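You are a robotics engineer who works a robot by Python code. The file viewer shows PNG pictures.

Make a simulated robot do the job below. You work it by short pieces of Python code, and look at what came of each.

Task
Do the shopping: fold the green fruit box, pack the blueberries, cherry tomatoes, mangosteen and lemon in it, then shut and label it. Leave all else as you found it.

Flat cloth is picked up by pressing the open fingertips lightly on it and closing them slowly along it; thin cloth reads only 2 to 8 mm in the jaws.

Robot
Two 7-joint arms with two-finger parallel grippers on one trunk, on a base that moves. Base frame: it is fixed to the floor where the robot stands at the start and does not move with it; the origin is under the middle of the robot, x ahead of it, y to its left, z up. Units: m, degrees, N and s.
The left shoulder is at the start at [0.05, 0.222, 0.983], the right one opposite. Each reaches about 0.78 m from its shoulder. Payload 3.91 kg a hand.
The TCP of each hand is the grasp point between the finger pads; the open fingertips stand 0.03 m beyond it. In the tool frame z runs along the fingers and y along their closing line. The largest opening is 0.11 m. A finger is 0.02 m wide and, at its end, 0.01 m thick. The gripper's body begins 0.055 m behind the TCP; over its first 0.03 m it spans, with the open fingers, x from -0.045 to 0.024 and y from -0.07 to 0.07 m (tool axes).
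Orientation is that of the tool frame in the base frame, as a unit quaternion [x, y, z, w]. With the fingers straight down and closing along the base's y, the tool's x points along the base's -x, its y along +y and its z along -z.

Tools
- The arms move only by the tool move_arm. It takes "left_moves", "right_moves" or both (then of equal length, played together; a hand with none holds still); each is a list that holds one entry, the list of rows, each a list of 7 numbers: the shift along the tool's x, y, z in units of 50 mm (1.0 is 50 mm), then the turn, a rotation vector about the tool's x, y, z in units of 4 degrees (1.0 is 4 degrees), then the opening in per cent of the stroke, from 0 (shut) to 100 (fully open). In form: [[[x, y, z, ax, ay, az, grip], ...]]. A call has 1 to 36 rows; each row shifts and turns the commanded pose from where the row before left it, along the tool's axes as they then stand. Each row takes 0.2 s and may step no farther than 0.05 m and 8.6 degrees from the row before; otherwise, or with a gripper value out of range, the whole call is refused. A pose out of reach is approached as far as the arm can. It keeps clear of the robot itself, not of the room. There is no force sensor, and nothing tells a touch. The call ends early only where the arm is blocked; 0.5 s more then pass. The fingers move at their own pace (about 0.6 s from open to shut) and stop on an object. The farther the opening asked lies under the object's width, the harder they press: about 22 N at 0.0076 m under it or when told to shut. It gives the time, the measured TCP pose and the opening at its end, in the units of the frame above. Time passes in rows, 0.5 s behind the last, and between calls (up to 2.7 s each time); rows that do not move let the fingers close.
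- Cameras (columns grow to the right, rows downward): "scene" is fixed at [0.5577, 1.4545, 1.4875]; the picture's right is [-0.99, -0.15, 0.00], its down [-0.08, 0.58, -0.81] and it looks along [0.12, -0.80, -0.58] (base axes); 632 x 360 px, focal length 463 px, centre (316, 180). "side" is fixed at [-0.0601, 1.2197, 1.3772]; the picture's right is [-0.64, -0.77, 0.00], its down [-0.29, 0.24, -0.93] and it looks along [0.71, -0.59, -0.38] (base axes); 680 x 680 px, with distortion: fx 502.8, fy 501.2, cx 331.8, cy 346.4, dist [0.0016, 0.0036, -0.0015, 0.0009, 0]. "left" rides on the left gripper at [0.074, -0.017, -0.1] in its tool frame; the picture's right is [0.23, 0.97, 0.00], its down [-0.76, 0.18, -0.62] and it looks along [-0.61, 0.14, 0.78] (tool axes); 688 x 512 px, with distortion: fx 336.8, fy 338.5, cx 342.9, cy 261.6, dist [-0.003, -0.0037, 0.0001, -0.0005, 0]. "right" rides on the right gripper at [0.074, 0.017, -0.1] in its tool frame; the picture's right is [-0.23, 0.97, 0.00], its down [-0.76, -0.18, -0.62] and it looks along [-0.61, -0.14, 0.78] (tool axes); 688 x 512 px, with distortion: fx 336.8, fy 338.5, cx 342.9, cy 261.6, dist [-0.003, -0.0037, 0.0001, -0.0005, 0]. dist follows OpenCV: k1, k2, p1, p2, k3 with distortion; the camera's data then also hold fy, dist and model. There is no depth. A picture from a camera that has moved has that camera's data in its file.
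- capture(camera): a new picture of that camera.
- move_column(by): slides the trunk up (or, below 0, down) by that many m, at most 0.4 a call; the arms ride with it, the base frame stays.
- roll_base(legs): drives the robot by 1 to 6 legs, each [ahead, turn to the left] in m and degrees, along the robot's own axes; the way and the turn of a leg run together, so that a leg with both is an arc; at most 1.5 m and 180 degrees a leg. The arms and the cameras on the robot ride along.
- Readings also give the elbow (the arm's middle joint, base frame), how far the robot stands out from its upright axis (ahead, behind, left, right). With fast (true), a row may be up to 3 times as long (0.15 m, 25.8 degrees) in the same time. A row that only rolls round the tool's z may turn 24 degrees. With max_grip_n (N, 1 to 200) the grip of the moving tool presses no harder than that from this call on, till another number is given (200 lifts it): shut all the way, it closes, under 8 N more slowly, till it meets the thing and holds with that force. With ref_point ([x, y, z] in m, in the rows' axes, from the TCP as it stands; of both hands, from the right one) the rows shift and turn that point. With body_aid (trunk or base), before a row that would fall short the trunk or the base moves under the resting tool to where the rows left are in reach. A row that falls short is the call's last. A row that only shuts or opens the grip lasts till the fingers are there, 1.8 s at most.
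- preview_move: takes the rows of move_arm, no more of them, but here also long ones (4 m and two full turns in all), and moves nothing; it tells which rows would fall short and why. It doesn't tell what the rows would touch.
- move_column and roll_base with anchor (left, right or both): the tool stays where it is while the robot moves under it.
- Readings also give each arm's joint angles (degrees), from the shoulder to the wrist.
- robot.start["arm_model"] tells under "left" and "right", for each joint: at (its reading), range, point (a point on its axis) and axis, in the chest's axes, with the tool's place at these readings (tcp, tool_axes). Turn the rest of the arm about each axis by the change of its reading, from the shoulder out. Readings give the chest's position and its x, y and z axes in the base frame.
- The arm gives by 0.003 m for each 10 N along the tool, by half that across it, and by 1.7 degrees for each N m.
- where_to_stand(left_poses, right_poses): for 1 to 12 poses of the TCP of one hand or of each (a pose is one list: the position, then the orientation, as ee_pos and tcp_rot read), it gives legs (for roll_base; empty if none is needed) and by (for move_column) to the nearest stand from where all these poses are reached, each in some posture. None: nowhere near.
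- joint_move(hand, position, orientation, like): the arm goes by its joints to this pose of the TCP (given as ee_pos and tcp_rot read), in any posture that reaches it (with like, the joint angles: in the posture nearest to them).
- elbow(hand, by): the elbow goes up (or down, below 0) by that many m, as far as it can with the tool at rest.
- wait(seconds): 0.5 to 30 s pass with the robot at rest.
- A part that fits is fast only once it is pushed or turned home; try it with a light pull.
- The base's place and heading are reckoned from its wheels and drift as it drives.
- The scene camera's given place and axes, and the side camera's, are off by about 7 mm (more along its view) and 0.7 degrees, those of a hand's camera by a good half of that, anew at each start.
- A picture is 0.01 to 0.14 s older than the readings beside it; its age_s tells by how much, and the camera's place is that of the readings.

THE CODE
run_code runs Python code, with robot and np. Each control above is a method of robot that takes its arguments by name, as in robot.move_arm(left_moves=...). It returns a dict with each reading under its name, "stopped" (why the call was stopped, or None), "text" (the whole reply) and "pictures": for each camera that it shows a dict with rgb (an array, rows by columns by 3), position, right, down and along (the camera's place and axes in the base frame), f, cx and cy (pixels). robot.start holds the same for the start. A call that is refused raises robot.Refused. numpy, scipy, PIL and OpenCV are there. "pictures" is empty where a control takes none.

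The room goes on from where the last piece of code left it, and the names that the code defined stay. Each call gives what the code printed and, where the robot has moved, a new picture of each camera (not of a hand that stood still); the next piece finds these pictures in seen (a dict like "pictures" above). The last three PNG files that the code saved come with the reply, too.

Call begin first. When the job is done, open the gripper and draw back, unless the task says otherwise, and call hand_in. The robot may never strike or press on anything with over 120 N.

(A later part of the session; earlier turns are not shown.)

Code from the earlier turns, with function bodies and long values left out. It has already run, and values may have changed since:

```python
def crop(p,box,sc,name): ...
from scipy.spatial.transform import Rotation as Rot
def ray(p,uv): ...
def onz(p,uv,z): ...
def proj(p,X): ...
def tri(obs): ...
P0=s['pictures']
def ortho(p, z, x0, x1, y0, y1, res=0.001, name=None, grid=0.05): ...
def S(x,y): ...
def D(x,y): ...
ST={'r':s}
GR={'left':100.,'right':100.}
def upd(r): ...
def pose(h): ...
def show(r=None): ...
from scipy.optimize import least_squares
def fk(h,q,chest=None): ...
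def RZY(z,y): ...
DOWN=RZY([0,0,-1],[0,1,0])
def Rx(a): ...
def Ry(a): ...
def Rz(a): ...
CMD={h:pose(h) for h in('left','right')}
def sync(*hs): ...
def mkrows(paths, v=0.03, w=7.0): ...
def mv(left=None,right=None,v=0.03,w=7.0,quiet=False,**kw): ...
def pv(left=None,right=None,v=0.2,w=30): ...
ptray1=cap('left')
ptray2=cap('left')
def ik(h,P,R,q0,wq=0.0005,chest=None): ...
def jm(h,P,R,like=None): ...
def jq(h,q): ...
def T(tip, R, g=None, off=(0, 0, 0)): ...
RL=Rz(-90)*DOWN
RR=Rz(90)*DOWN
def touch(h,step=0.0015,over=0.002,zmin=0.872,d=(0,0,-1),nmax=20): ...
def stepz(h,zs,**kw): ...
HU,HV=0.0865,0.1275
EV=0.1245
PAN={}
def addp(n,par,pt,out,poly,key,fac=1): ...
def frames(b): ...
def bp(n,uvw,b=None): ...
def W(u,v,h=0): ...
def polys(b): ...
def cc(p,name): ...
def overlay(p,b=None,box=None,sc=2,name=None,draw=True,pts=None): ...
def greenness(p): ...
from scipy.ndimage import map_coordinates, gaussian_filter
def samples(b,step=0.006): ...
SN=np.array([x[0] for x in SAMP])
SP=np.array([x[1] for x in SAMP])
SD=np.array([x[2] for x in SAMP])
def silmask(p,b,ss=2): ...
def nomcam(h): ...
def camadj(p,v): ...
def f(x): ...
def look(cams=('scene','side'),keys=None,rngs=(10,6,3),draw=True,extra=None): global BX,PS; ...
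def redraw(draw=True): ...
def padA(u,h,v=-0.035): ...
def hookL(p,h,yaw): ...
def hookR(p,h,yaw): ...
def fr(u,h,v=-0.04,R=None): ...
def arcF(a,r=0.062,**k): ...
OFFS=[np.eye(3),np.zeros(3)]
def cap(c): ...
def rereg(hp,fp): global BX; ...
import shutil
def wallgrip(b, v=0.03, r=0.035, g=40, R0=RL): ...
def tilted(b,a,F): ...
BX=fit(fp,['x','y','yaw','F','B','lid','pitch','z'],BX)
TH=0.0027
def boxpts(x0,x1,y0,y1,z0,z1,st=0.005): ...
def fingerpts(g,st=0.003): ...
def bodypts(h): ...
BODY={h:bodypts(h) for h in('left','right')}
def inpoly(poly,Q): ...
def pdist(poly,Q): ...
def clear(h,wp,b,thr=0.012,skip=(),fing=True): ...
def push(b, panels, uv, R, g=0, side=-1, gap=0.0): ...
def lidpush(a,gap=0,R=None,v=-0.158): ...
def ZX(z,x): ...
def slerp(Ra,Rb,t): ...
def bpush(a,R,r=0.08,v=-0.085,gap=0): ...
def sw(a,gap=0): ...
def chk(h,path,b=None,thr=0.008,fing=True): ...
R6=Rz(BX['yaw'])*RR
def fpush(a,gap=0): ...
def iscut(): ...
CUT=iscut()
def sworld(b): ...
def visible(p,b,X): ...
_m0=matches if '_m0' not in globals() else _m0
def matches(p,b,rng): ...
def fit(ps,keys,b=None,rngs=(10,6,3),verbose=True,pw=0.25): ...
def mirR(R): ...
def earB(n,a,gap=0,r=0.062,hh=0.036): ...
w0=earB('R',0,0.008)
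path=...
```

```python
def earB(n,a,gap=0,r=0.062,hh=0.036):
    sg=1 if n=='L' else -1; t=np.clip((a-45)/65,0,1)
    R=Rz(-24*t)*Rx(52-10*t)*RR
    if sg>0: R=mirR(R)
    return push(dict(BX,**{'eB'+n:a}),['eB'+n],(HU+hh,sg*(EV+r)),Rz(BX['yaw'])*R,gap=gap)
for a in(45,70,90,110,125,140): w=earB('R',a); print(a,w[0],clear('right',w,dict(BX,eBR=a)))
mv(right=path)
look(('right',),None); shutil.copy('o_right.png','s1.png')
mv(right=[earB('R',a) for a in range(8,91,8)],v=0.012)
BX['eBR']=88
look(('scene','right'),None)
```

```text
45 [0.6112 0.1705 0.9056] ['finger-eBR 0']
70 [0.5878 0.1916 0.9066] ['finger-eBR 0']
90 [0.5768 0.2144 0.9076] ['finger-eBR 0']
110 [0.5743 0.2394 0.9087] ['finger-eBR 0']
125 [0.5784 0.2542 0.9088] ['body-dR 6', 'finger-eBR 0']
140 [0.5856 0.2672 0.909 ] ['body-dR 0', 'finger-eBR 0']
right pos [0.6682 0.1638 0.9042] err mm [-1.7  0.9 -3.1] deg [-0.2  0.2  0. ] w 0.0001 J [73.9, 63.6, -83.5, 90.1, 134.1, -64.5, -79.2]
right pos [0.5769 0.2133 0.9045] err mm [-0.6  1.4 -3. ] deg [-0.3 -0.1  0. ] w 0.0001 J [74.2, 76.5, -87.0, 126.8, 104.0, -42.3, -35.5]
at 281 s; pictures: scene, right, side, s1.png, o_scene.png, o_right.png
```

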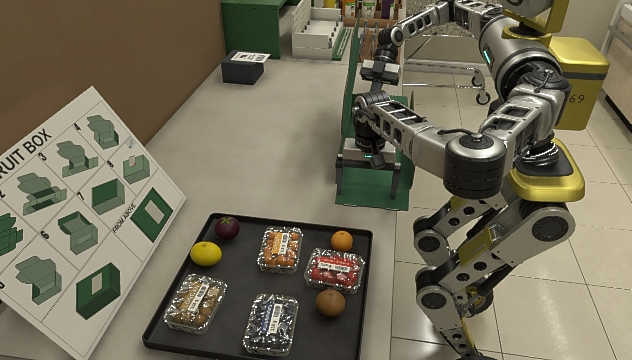

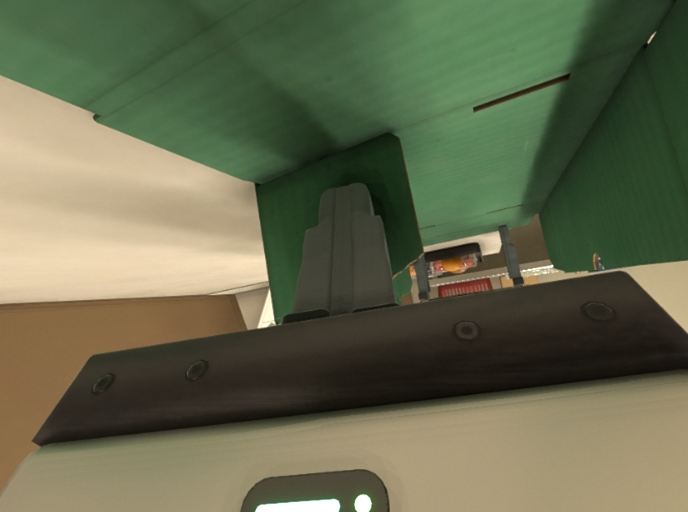

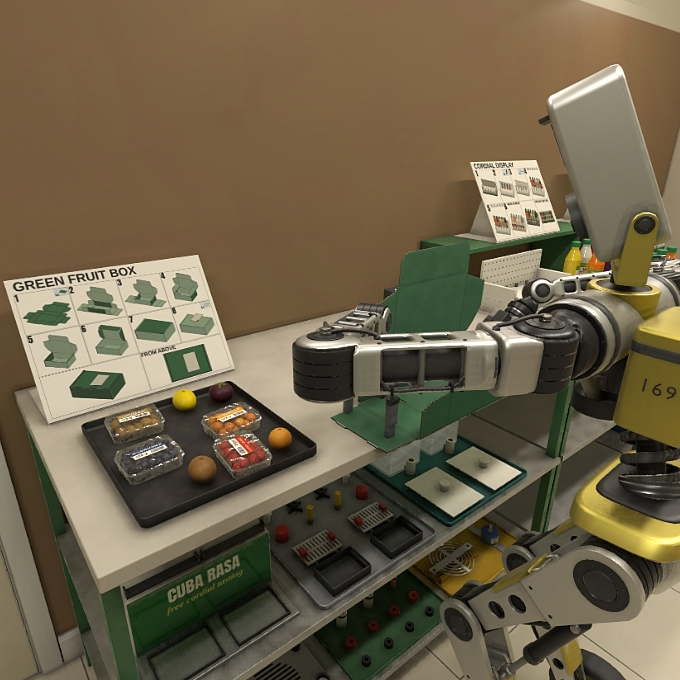

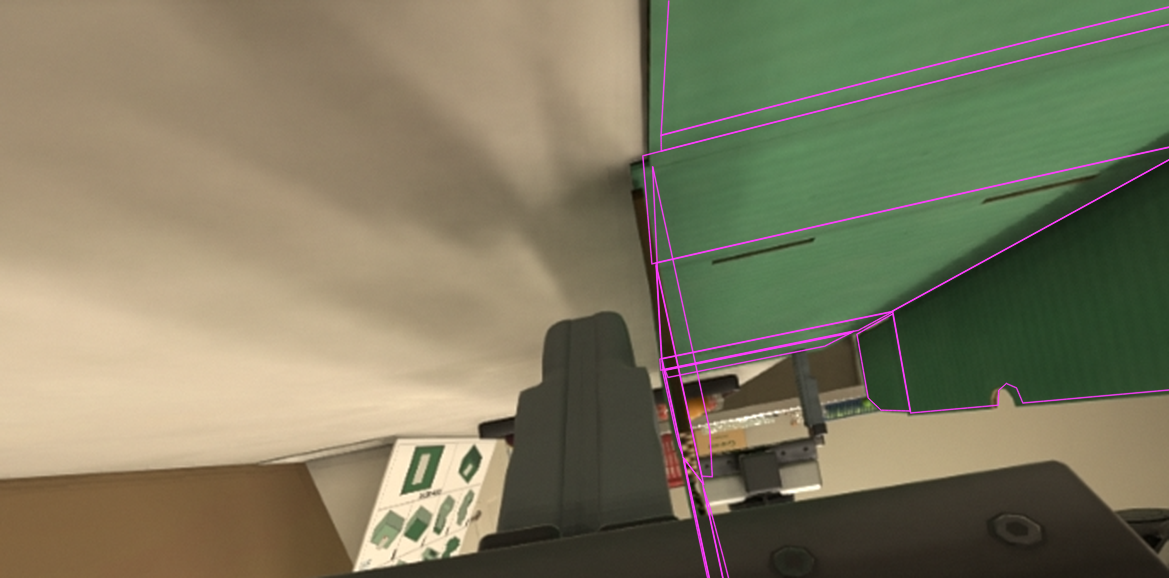

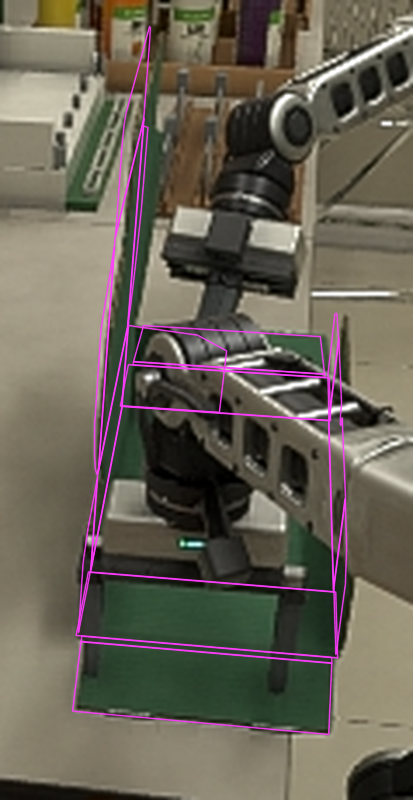

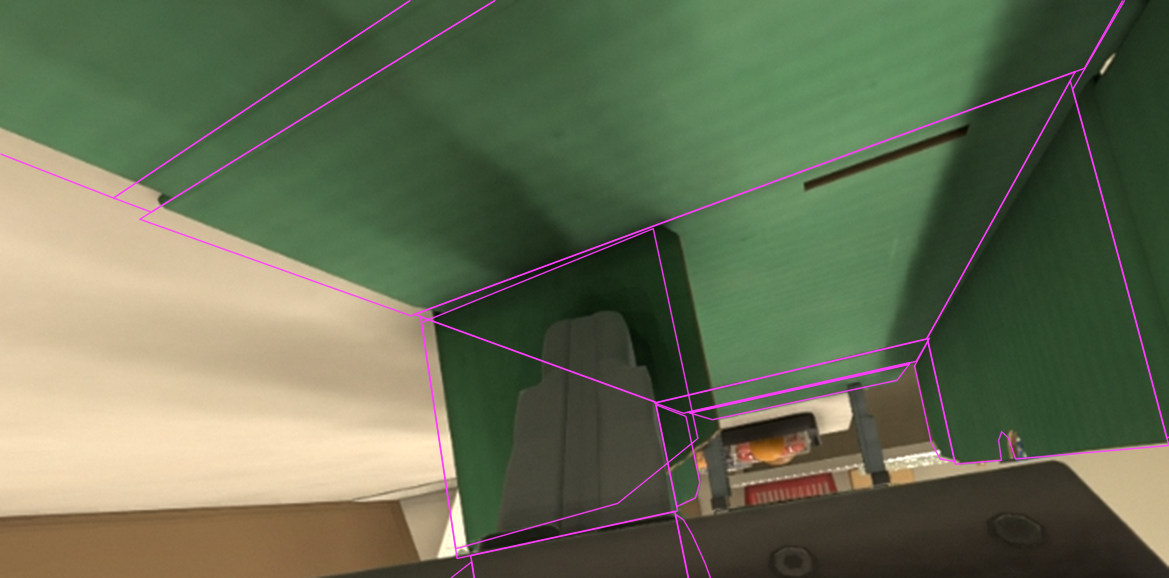

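```python
look(('scene','side','right'),['x','y','yaw','B','F','eBR'],rngs=(8,5,3))
def earB(n,a,gap=0,r=0.062,hh=0.036):
    sg=1 if n=='L' else -1; t=np.clip((a-45)/65,0,1); t2=np.clip((a-105)/30,0,1)
    R=Rz(-24*t-10*t2)*Rx(52-10*t)*RR
    if sg>0: R=mirR(R)
    return push(dict(BX,**{'eB'+n:a}),['eB'+n],(HU+hh,sg*(EV+r)),Rz(BX['yaw'])*R,gap=gap)
for a in(110,125,140): w=earB('R',a); print(a,w[0],clear('right',w,dict(BX,eBR=a)))
mv(right=[earB('R',a) for a in range(98,139,8)]+[earB('R',138)]*3,v=0.012)
BX['eBR']=136
look(('right',),None); shutil.copy('o_right.png','s1.png')
mv(right=[earB('R',a) for a in range(125,59,-13)],v=0.015)
BX['eBR']=90
look(('scene','side','right'),['x','y','yaw','B','F','eBR'],rngs=(10,6,3))
```

```text
n [316, 181, 147] med 0.48 {'x': 0.5512, 'y': 0.3691, 'yaw': 0.5, 'B': 92.4, 'F': 89.2, 'eBR': 87.0}
110 [0.5669 0.2381 0.9079] ['finger-eBR 0']
125 [0.5703 0.2547 0.9081] ['cam-eFR 7', 'finger-eBR 0']
140 [0.577  0.2681 0.9084] ['body-dR 9', 'cam-eFR 3', 'finger-eBR 0']
right pos [0.5752 0.2676 0.9064] err mm [-0.6  1.1 -2. ] deg [-0.1 -0.  -0.3] w 0.0001 J [76.0, 65.6, -89.2, 137.0, 61.6, -46.6, 23.9]
right pos [0.5872 0.1803 0.903 ] err mm [-1.  -0.1 -2.6] deg [-0.1  0.3 -0.1] w 0.0001 J [71.9, 77.5, -85.6, 115.8, 125.1, -49.6, -64.8]
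n [256, 182, 140] med 0.49 {'x': 0.5515, 'y': 0.3688, 'yaw': 0.7, 'B': 85.4, 'F': 91.3, 'eBR': 95.5}
at 285 s; pictures: scene, right, side, o_scene.png, o_side.png, o_right.png
```

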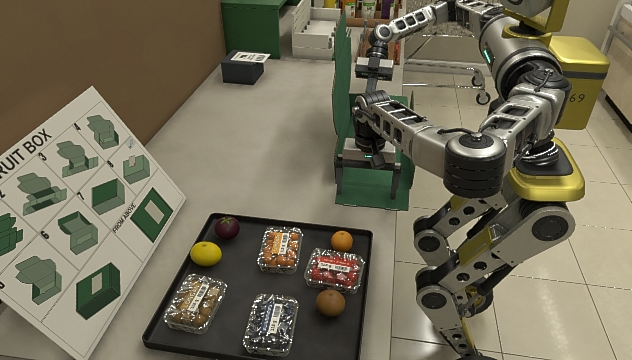

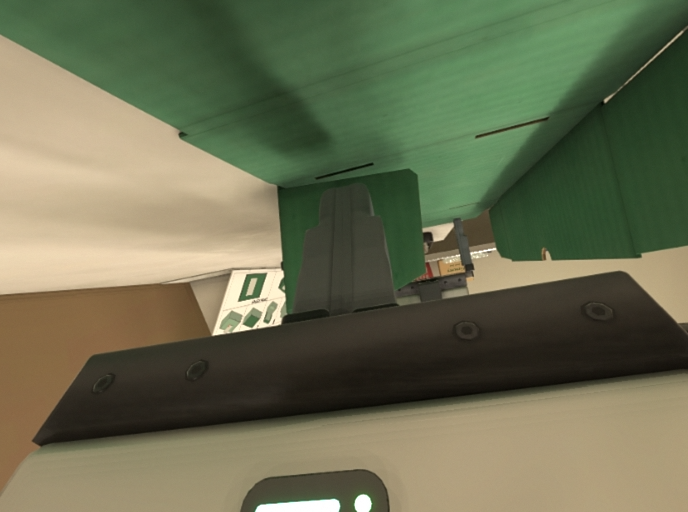

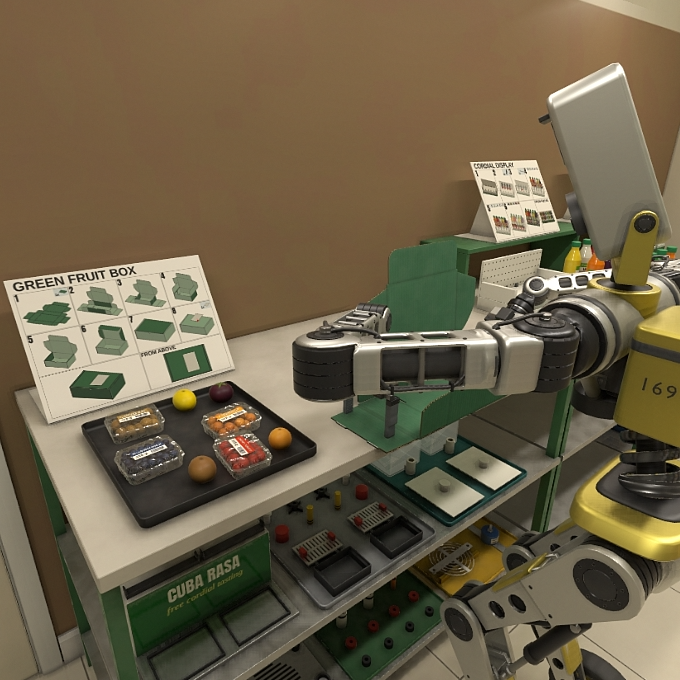

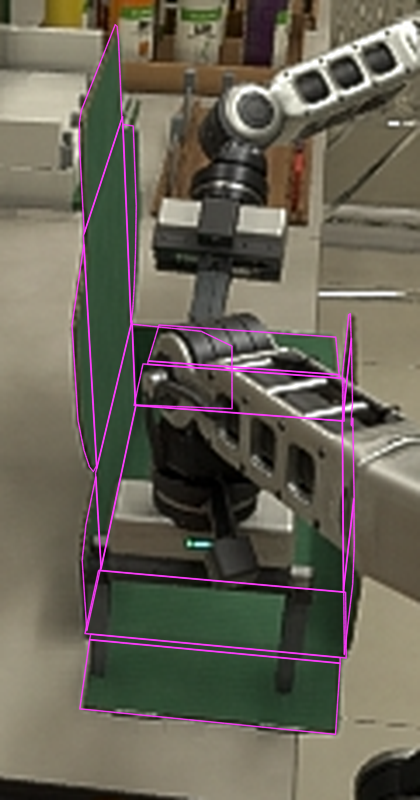

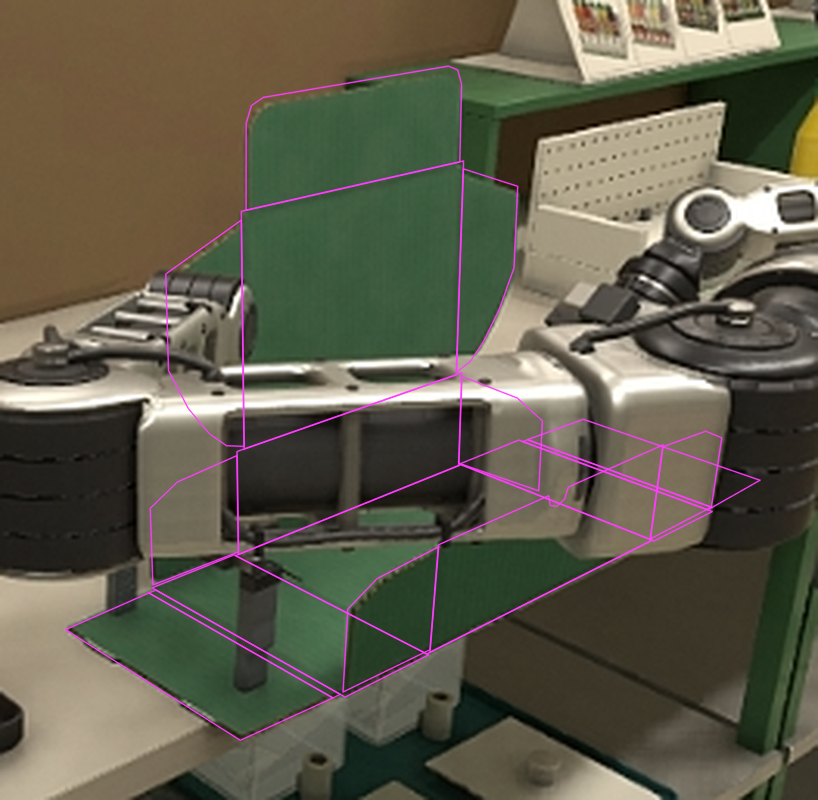

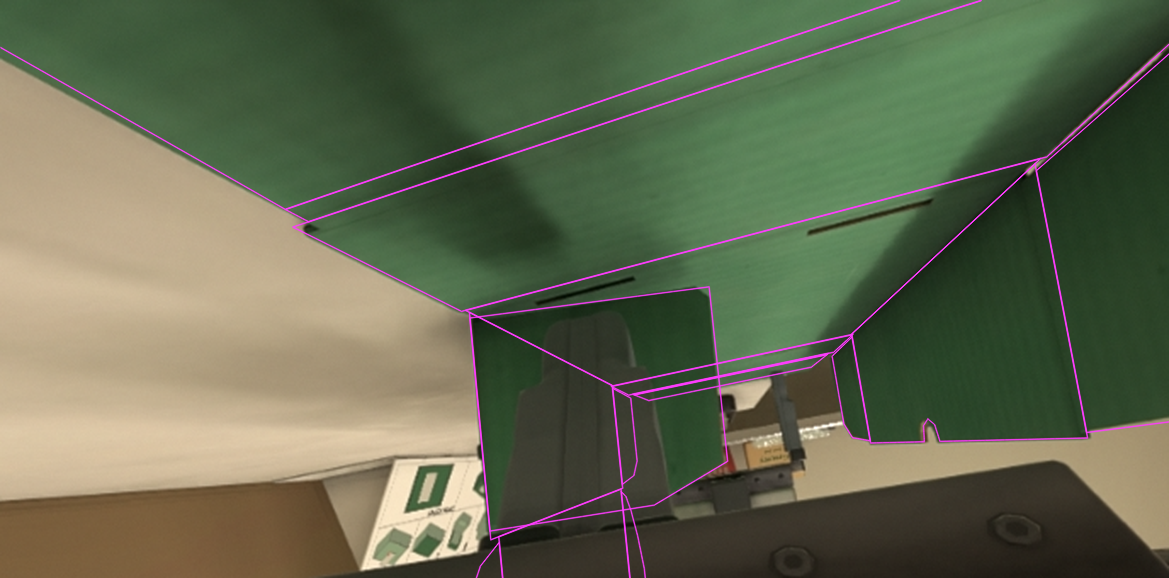

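```python
def earF(n,a,gap=0,r=0.064,hh=0.03):
    sg=1 if n=='L' else -1; t=np.clip((a-20)/90,0,1)
    R=Rx(50-35*t)*RR
    if sg>0: R=mirR(R)
    return push(dict(BX,**{'eF'+n:a}),['eF'+n],(-HU-hh,sg*(EV+r)),Rz(BX['yaw'])*R,gap=gap)
for a in(0,20,45,70,90,110,125,140): w=earF('R',a); print(a,w[0],clear('right',w,dict(BX,eFR=a)))
w0=earF('R',0,0.008)
path=[(CMD['right'][0]+[0,-0.07,0.03],Rx(50)*RR,0),(w0[0]+[0,-0.06,0.025],w0[1],0),w0]
chk('right',path)
r=pv(right=path+[earF('R',a) for a in range(10,141,10)])
```

```text
0 [0.4527 0.156  0.9018] ['finger-eFR 0']
20 [0.4781 0.1558 0.9013] ['finger-eFR 0']
45 [0.5037 0.1692 0.9043] ['finger-eFR 0']
70 [0.5235 0.1944 0.9067] ['finger-eFR 0']
90 [0.5316 0.2211 0.9084] ['finger-eFR 0']
110 [0.5323 0.2447 0.9097] ['finger-eFR 0']
125 [0.5283 0.2604 0.9098] ['finger-eFR 0']
140 [0.5198 0.2752 0.9099] ['finger-eFR 0']
 chk right 15 [0.445 0.156 0.902] ['finger-eFR 8']
every row is in reach
at 285 s; pictures: scene, side
```

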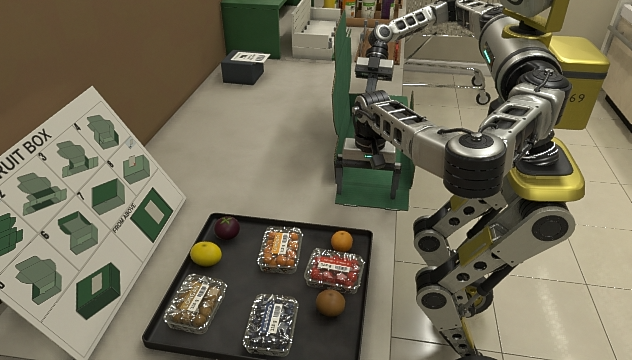

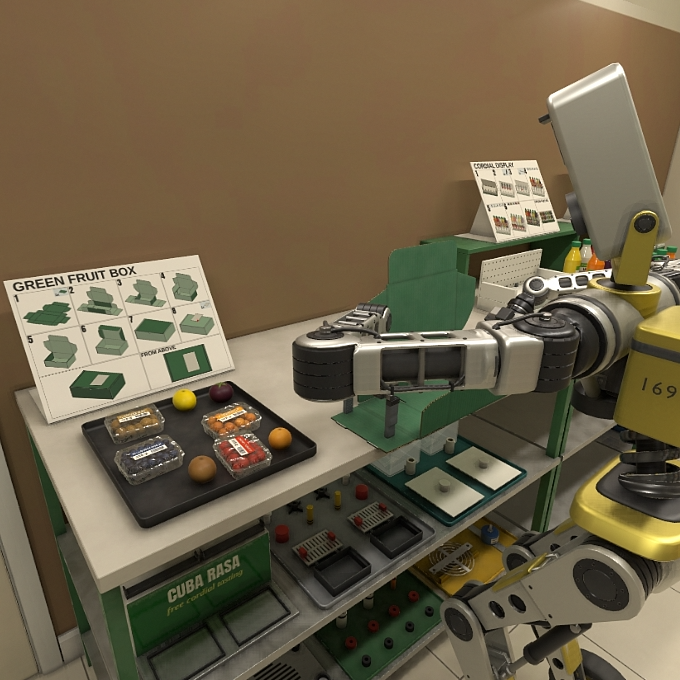

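```python
mv(right=path)
mv(right=[earF('R',a,hh=0.027) for a in range(8,91,8)],v=0.012)
BX['eFR']=85
look(('scene','side','right'),['x','y','yaw'],rngs=(8,5,3))
mv(right=[earF('R',a,hh=0.025) for a in range(96,137,8)]+[earF('R',136,hh=0.025)]*3,v=0.012)
mv(right=[earF('R',a) for a in range(125,59,-13)],v=0.015)
BX['eFR']=92
look(('scene','side','right'),['x','y','yaw','B','F','eBR','eFR'],rngs=(10,6,3))
```

```text
right pos [0.4459 0.1584 0.9016] err mm [ 1.2  2.5 -0.4] deg [-0.2 -0.1 -0.2] w 0.0001 J [68.7, 103.0, -91.7, 138.6, 128.0, -48.9, -79.0]
right pos [0.5301 0.2193 0.9031] err mm [-1.   1.  -2.1] deg [ 0.  -0.1  0.1] w 0.0001 J [79.3, 67.3, -84.8, 132.1, 94.1, -68.0, -26.6]
n [266, 179, 65] med 0.5 {'x': 0.5508, 'y': 0.3704, 'yaw': 0.5}
right pos [0.5211 0.2752 0.9032] err mm [-0.3  2.1 -1.7] deg [ 0.  -0.1 -0.2] w 0.0001 J [85.8, 50.2, -88.5, 132.7, 88.5, -75.7, -6.5]
right pos [0.5161 0.1866 0.9062] err mm [0.8 1.9 0.4] deg [-0.2 -0.   0.1] w 0.0001 J [76.5, 81.5, -84.5, 133.1, 106.6, -59.5, -44.6]
n [255, 186, 77] med 0.43 {'x': 0.5509, 'y': 0.371, 'yaw': 0.6, 'B': 85.4, 'F': 83.8, 'eBR': 90.5, 'eFR': 88.1}
at 296 s; pictures: scene, right, side, o_scene.png, o_side.png, o_right.png
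```

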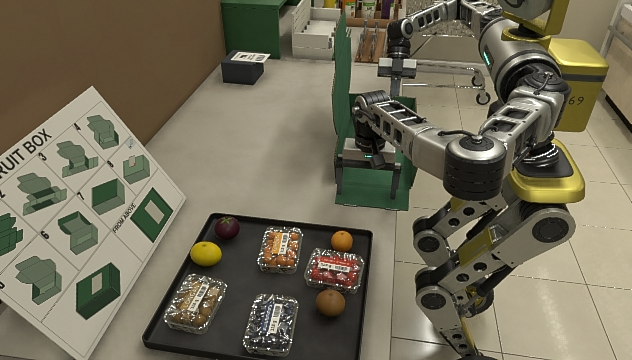

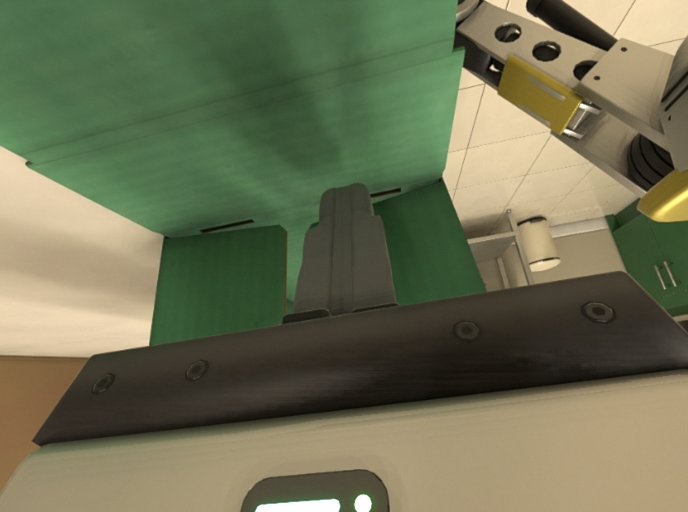

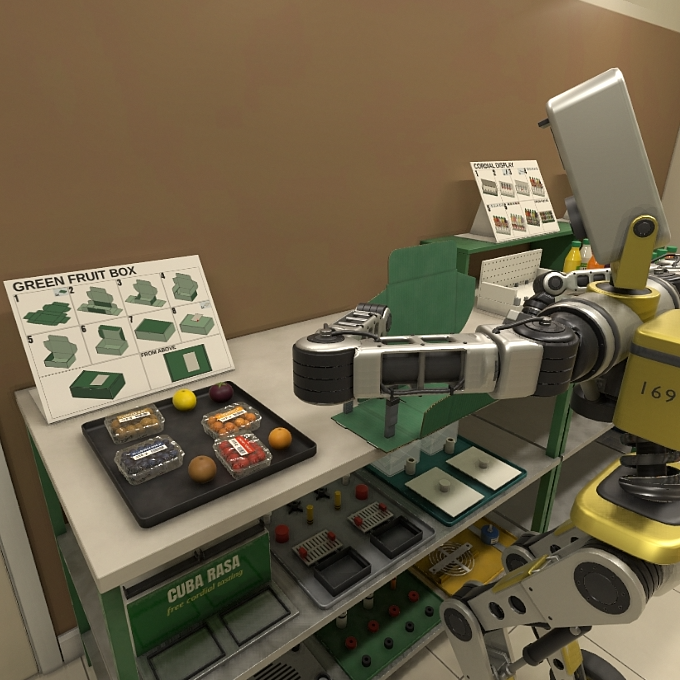

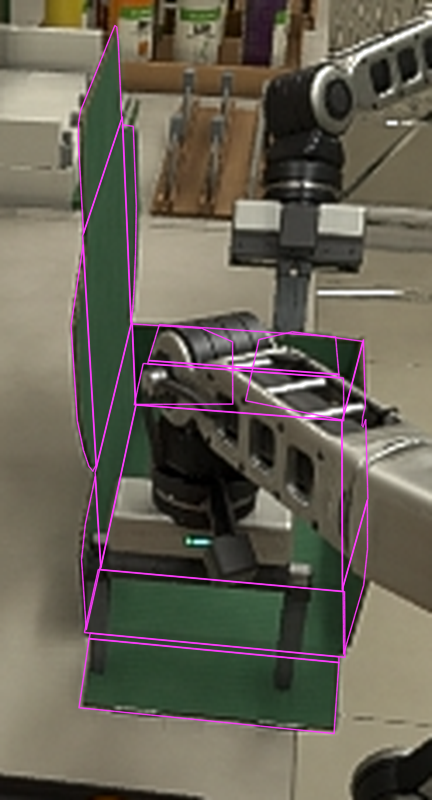

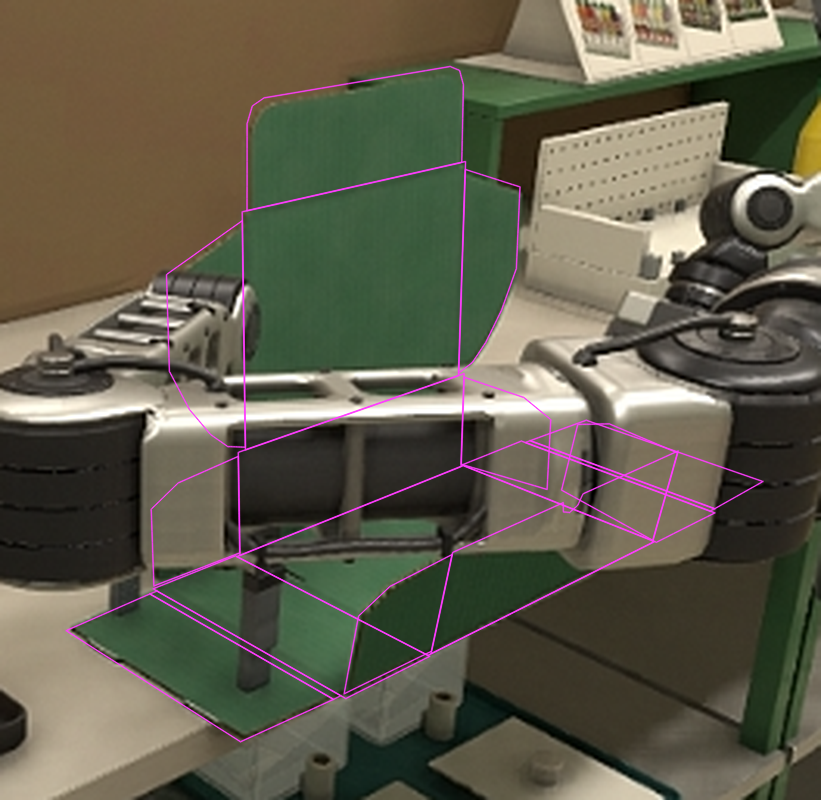

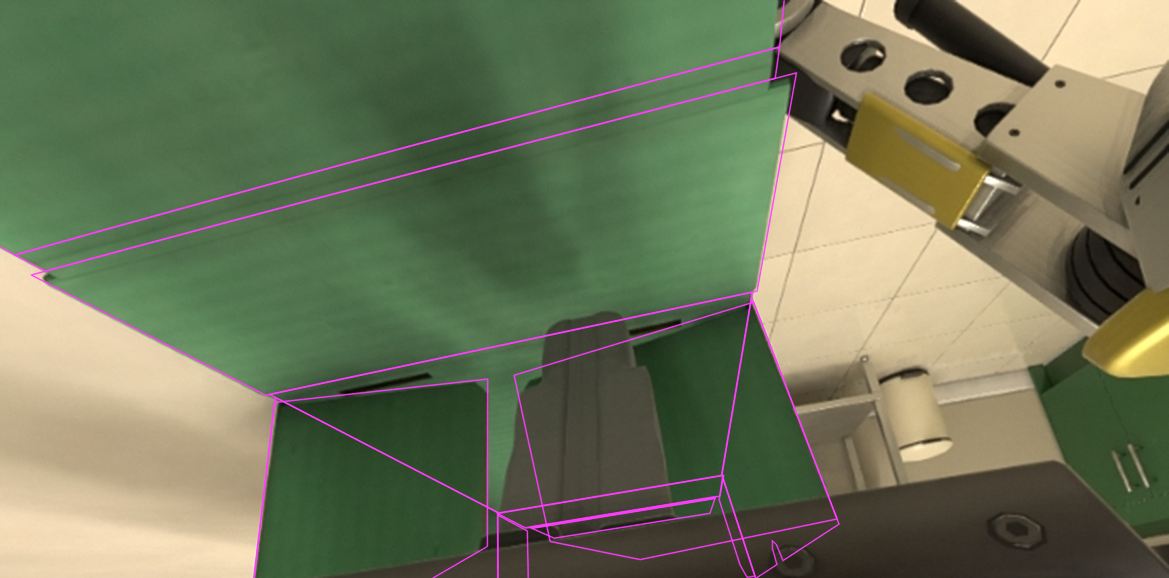

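```python
Rh=Rz(BX['yaw'])*DOWN
mv(right=[(CMD['right'][0]+[0,-0.01,0.08],None,0),T(W(-0.015,-0.04,0.11),Rh,80)])
mv(left=[(CMD['left'][0]+[0,0,0.06],None,0)],right=[T(W(-0.015,-0.04,0.004),Rh,80)],v=0.02)
mv(right=[T(W(-0.015,-0.04,-0.006),Rh,80)],v=0.004)
def fixed(p,c):
    p=cc(p,c);p['name']=c;R,t=OFFS;p['position']=R@p['position']+t
    for k in('right','down','along'): p[k]=R@p[k]
    return p
sc0=fixed(P0['scene'],'scene');sd0=fixed(P0['side'],'side')
FR={}
for k,(a,b) in {'lemon':((205.5,253.5),(184,400)),'mango':((226.5,228),(221,392.5)),'orange':((342,240.5),(280,438)),'kiwi':((330.5,302.5),(202,468.5))}.items():
    FR[k],e=tri([(sc0,a),(sd0,b)]);print(k,FR[k],e)
ortho(sc0,0.868,0.5,1.0,0.65,1.15,0.0006,'a.png');ortho(cc(ptray2,'left'),0.893,0.5,0.95,0.68,1.10,0.0005,'b.png');ortho(cc(ptray1,'left'),0.893,0.5,0.95,0.68,1.10,0.0005,'c.png')
```

```text
right pos [0.5374 0.3328 0.9905] err mm [ 1.1  2.  -1.7] deg [-0.2  0.1 -0. ] w 0.088 J [104.5, 26.0, -88.3, 116.4, 105.5, -91.6, 91.8]
left pos [0.5621 0.6207 0.9313] err mm [ 0.2  1.5 -1.7] deg [-0.1  0.1 -0.2] w 0.0 J [95.9, 62.9, -92.6, 123.0, 93.8, -90.7, -30.9]
right pos [0.5376 0.3317 0.8851] err mm [ 1.3  0.9 -1.1] deg [-0.1  0.2  0.1] w 0.088 J [93.4, 26.2, -98.7, 119.0, 89.4, -82.3, 93.6]
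right pos [0.5368 0.3319 0.8822] err mm [0.5 1.1 6. ] deg [-0.1 -0.2 -0. ] w 0.0876 J [93.0, 26.2, -98.9, 119.1, 88.6, -82.1, 93.7]
lemon [0.8429 0.8753 0.8737] [0.0003993835170594233, 0.000399383517059655]
mango [0.8275 0.7987 0.8731] [0.0005180458514733819, 0.0005180458514736384]
orange [0.5925 0.7998 0.8774] [0.0004469257154941788, 0.0004469257154940866]
kiwi [0.5929 0.951  0.877 ] [0.0014773333735539384, 0.0014773333735540056]
at 303 s; pictures: scene, right, left, side, a.png, b.png, c.png
```

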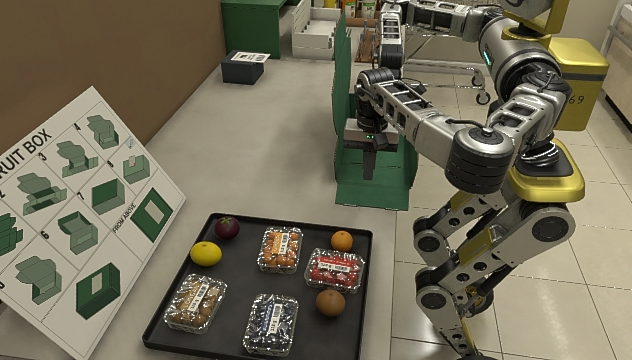

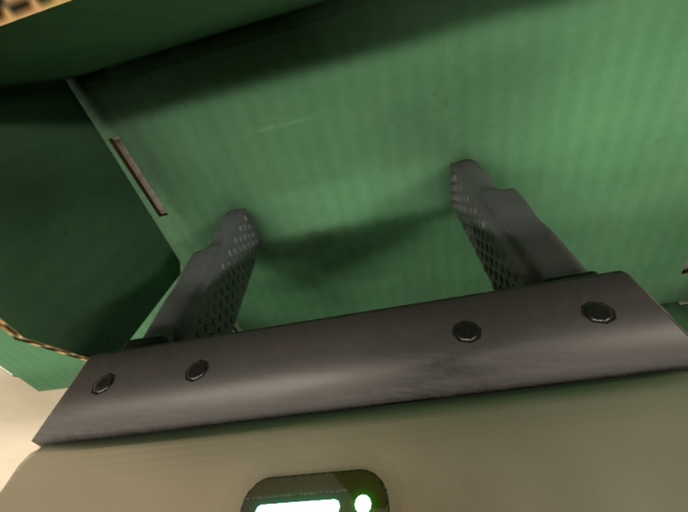

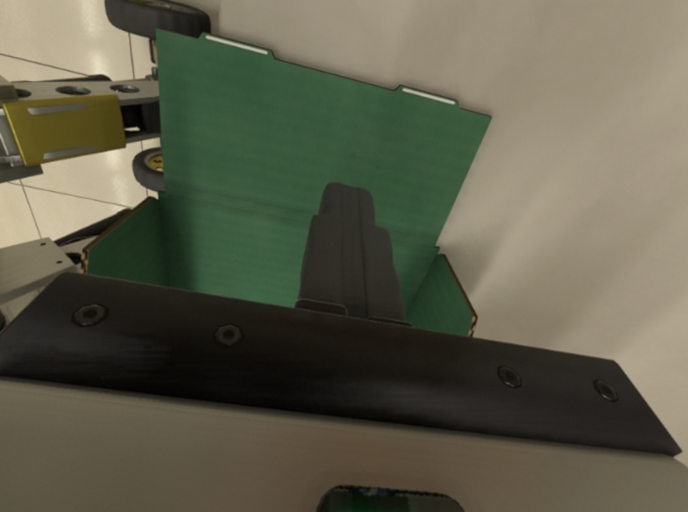

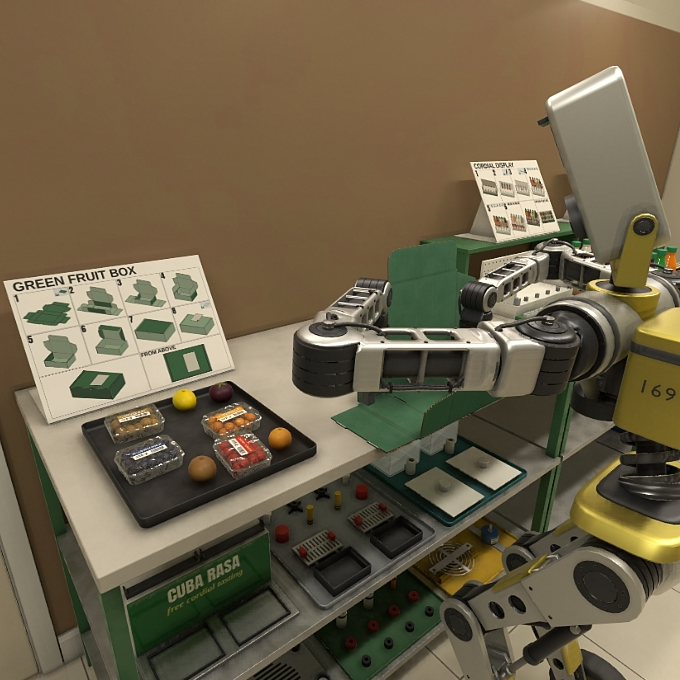

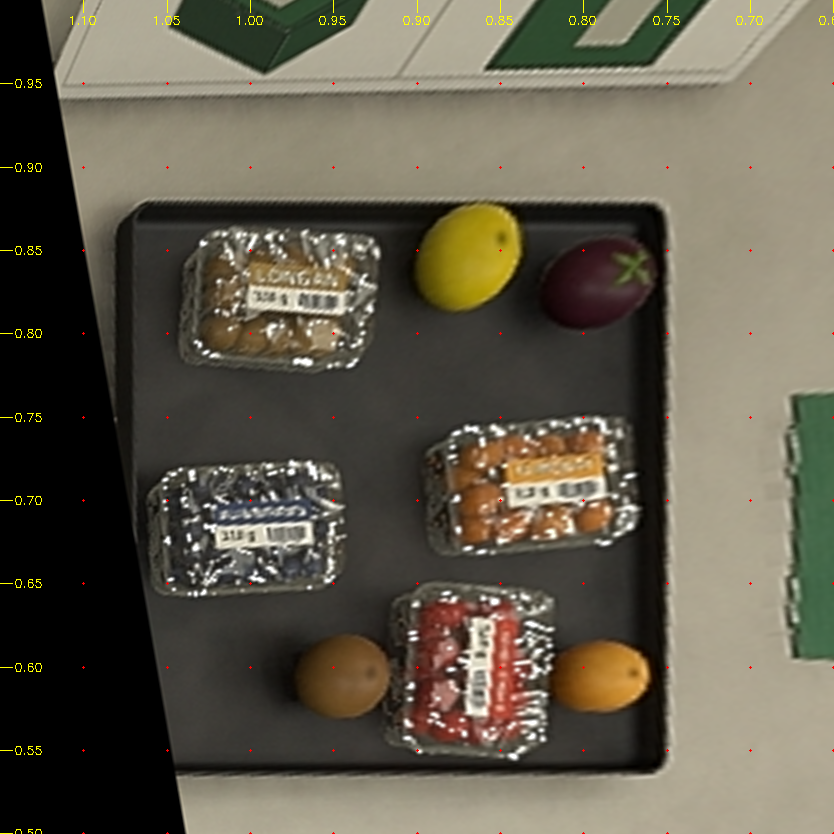

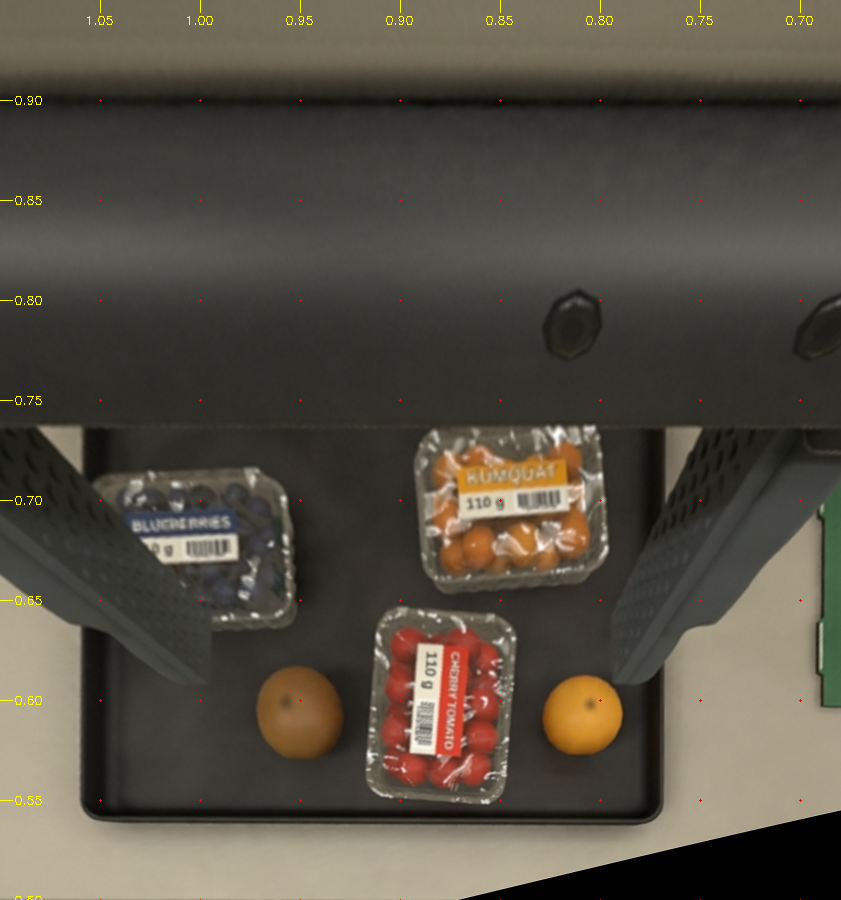

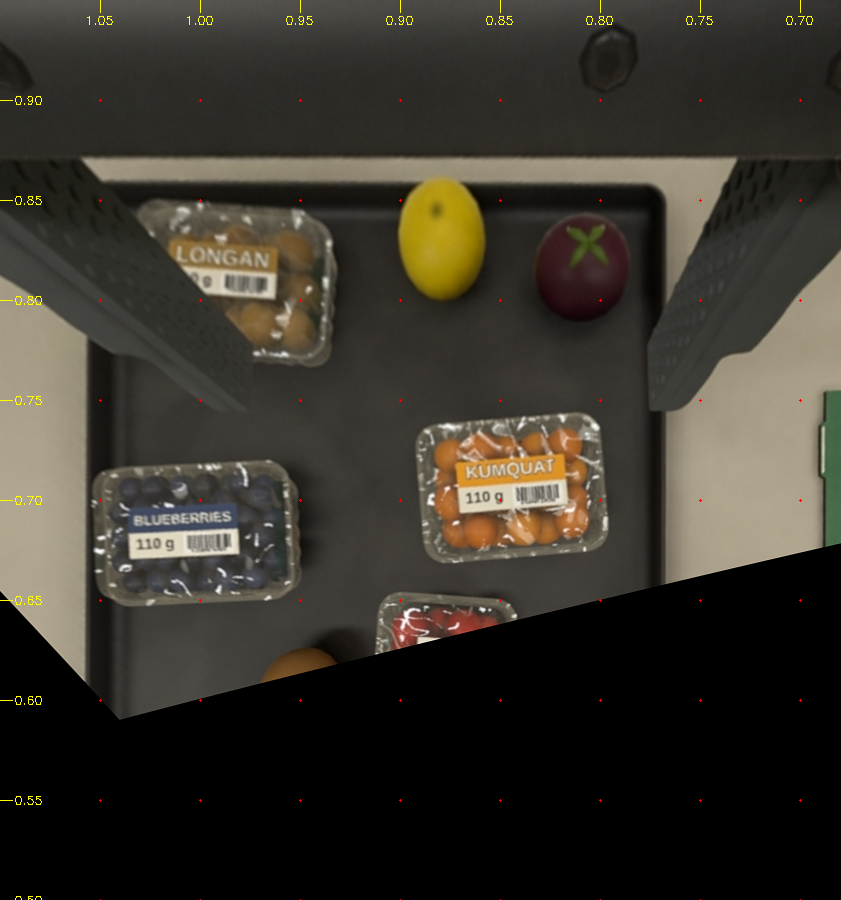

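```python
_clear0=clear
OBST=[((0.53,0.745,0.85),(0.885,1.08,0.872)),((0.545,0.773,0.85),(0.87,1.06,0.903)),((0.925,-0.055,0.85),(1.09,0.08,0.926))]
def clear(h,wp,b,thr=0.012,skip=(),fing=True):
    out=_clear0(h,wp,b,thr,skip,fing); P,R=wp[0],wp[1]
    parts=dict(BODY[h]); parts['finger']=fingerpts(wp[2] if wp[2] is not None else GR[h],0.005)
    for k,X in parts.items():
        Xw=R.apply(X)+P
        for j,(lo,hi) in enumerate(OBST):
            d=np.linalg.norm(np.maximum(np.maximum(np.array(lo)-Xw,Xw-np.array(hi)),0),axis=1).min()
            if d<thr: out.append('%s-obst%d %.0f'%(k,j,d*1000))
    return out
look(('scene','side','left'),['x','y','yaw','B','F'],rngs=(8,5,3))
for a in(0,20,45,70,90,110,125,140): w=earB('L',a,hh=0.032); print(a,w[0],clear('left',w,dict(BX,eBL=a)))
w0=earB('L',0,0.008,hh=0.032)
path=[((0.57,0.64,0.95),Rx(-30)*RL,0),(np.array([0.60,w0[0][1]+0.045,0.935]),w0[1],0),(w0[0]+[0.003,0.04,0.025],w0[1],0),w0]
chk('left',path)
r=pv(left=path+[earB('L',a,hh=0.032) for a in range(10,141,10)])
```

```text
n [260, 160, 55] med 0.5 {'x': 0.5505, 'y': 0.3713, 'yaw': 0.6, 'B': 85.2, 'F': 84.4}
0 [0.6559 0.5825 0.901 ] ['finger-eBL 0']
20 [0.6292 0.5832 0.9033] ['finger-eBL 0']
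45 [0.6034 0.5733 0.9054] ['finger-eBL 0']
70 [0.5805 0.5511 0.9086] ['finger-eBL 0']
90 [0.5702 0.5277 0.9104] ['finger-eBL 0']
110 [0.5682 0.5024 0.9115] ['finger-eBL 0']
125 [0.5721 0.4857 0.9111] ['finger-eBL 0']
140 [0.5792 0.4724 0.9104] ['finger-eBL 0']
 chk left 13 [0.664 0.583 0.9  ] ['finger-eBL 8']
every row is in reach
at 303 s; pictures: scene, side, o_scene.png, o_side.png, o_left.png
```

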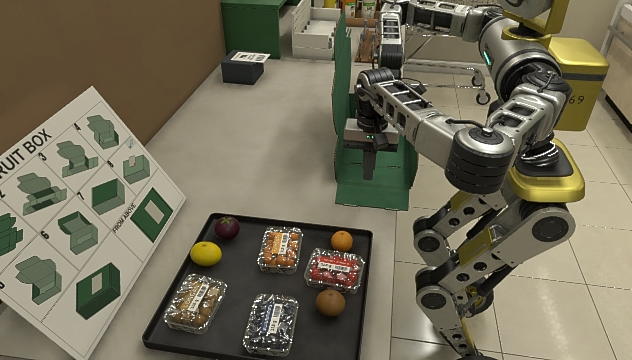

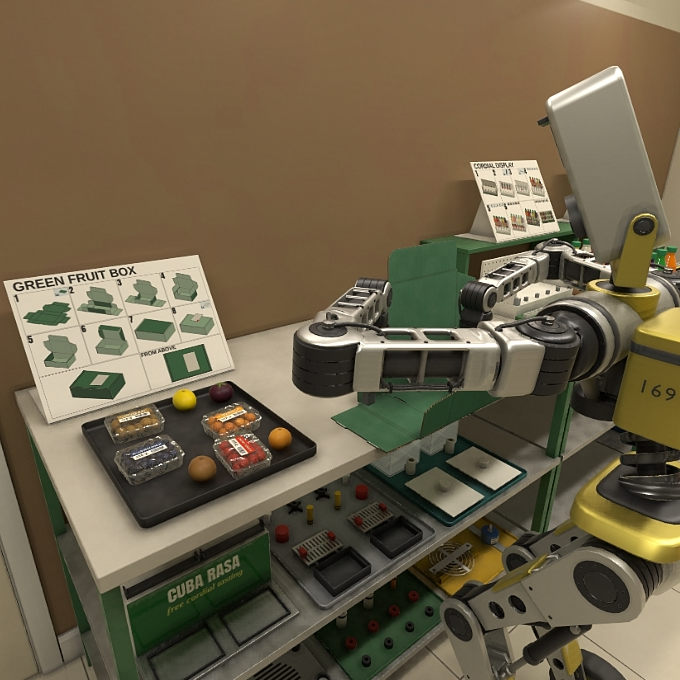

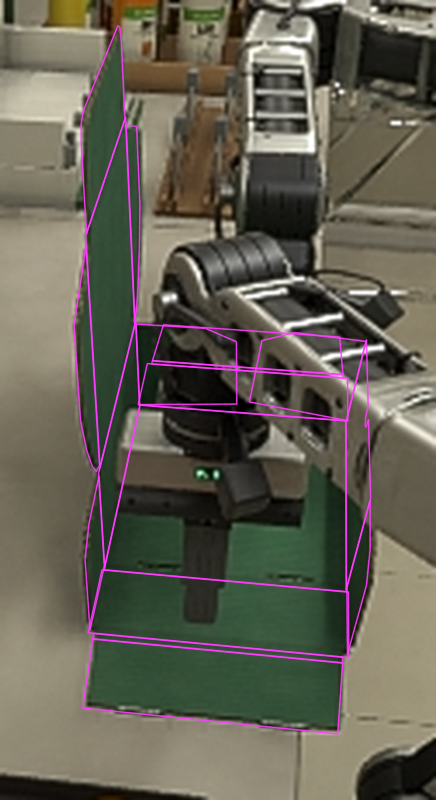

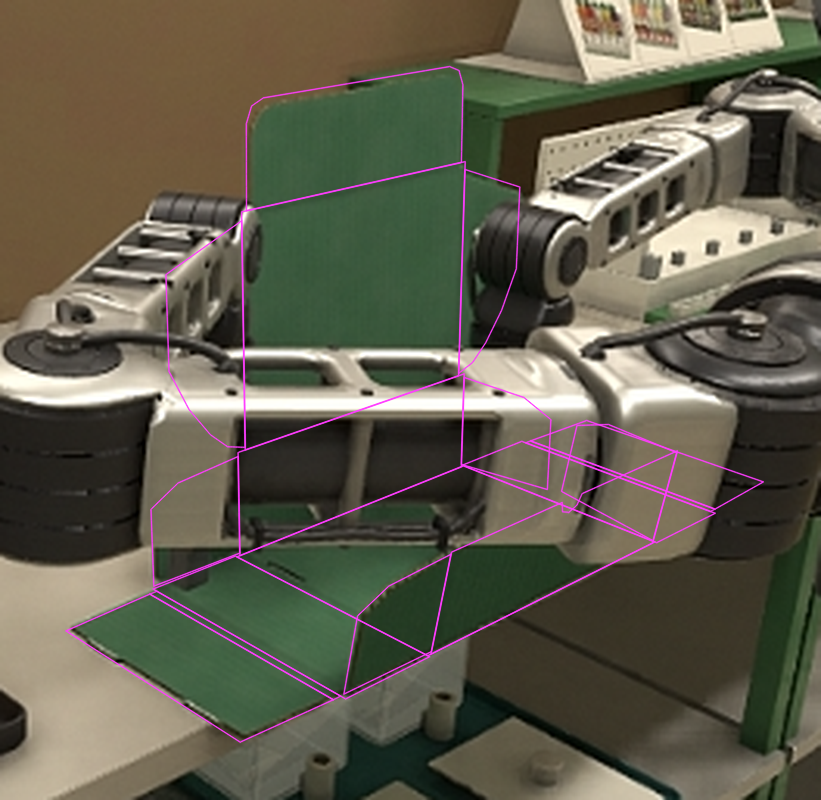

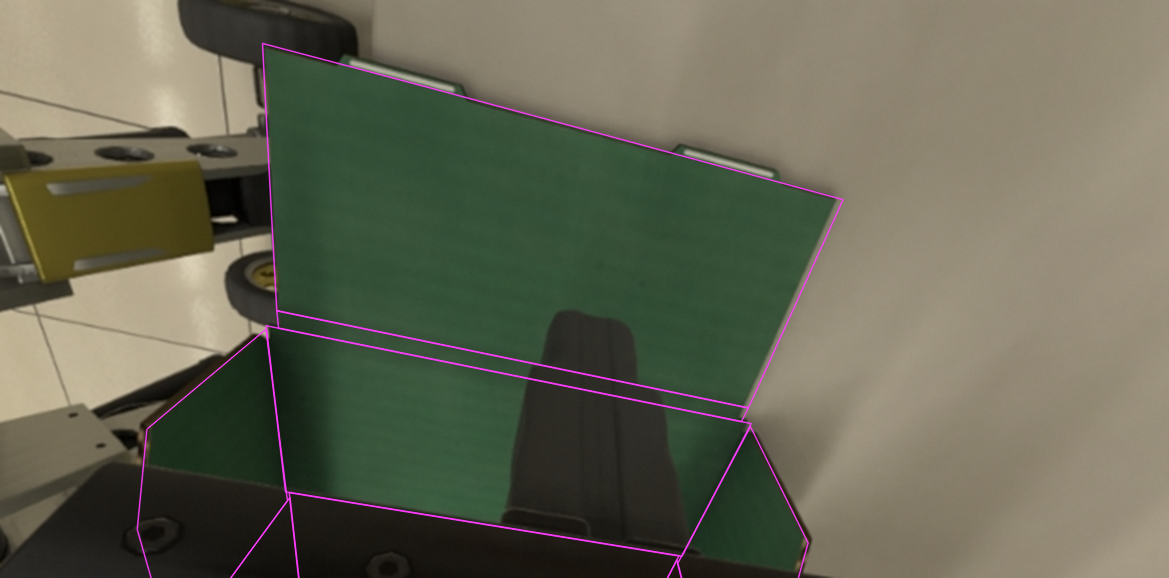

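```python
mv(left=path); print(ST['r']['left_elbow'])
mv(left=[earB('L',a,hh=0.032) for a in range(8,91,8)],v=0.012); print(ST['r']['left_elbow'])
BX['eBL']=88
look(('scene','side','left'),['x','y','yaw','B'],rngs=(8,5,3))
mv(left=[earB('L',a,hh=0.027) for a in range(96,137,8)]+[earB('L',136,hh=0.027)]*3,v=0.012)
mv(left=[earB('L',a,hh=0.032) for a in range(125,59,-13)],v=0.015)
BX.update(eBL=92,B=85)
look(('scene','side','left'),['x','y','yaw','B','F','eBL'],rngs=(10,6,3))
w0=earF('L',0,0.008)
path=[(CMD['left'][0]+[0,0.06,0.04],Rx(-50)*RL,0),(w0[0]+[0,0.05,0.035],w0[1],0),w0]
chk('left',path)
r=pv(left=path+[earF('L',a) for a in range(10,141,10)])
```

```text
left pos [0.6627 0.5835 0.8984] err mm [-1.2  0.9 -2. ] deg [0.1 0.1 0.2] w 0.0 J [77.5, 60.3, -89.0, 89.5, 135.8, -61.4, -79.6]
[0.4029, 0.8517, 1.0654]
left pos [0.5711 0.5311 0.908 ] err mm [ 0.2  0.9 -2.3] deg [-0.   0.2 -0. ] w 0.0 J [82.6, 72.6, -95.6, 126.6, 103.3, -40.0, -32.2]
[0.3498, 0.8802, 1.0855]
n [368, 144, 104] med 0.54 {'x': 0.5507, 'y': 0.3713, 'yaw': 0.4, 'B': 91.2}
left pos [0.5727 0.476  0.8983] err mm [-0.9  0.2 -2.1] deg [ 0.1  0.1 -0. ] w 0.0 J [80.7, 60.3, -95.4, 134.9, 60.0, -44.7, 26.1]
left pos [0.5856 0.5601 0.9002] err mm [-0.1 -0.6 -2.4] deg [ 0.2  0.2 -0. ] w 0.0 J [76.9, 72.3, -91.6, 114.3, 124.8, -47.8, -64.2]
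n [292, 173, 107] med 0.48 {'x': 0.5509, 'y': 0.3699, 'yaw': 0.7, 'B': 84.2, 'F': 82.9, 'eBL': 87.5}
 chk left 15 [0.431 0.58  0.898] ['finger-eFL 8']
every row is in reach
at 314 s; pictures: scene, left, side, o_scene.png, o_side.png, o_left.png
```

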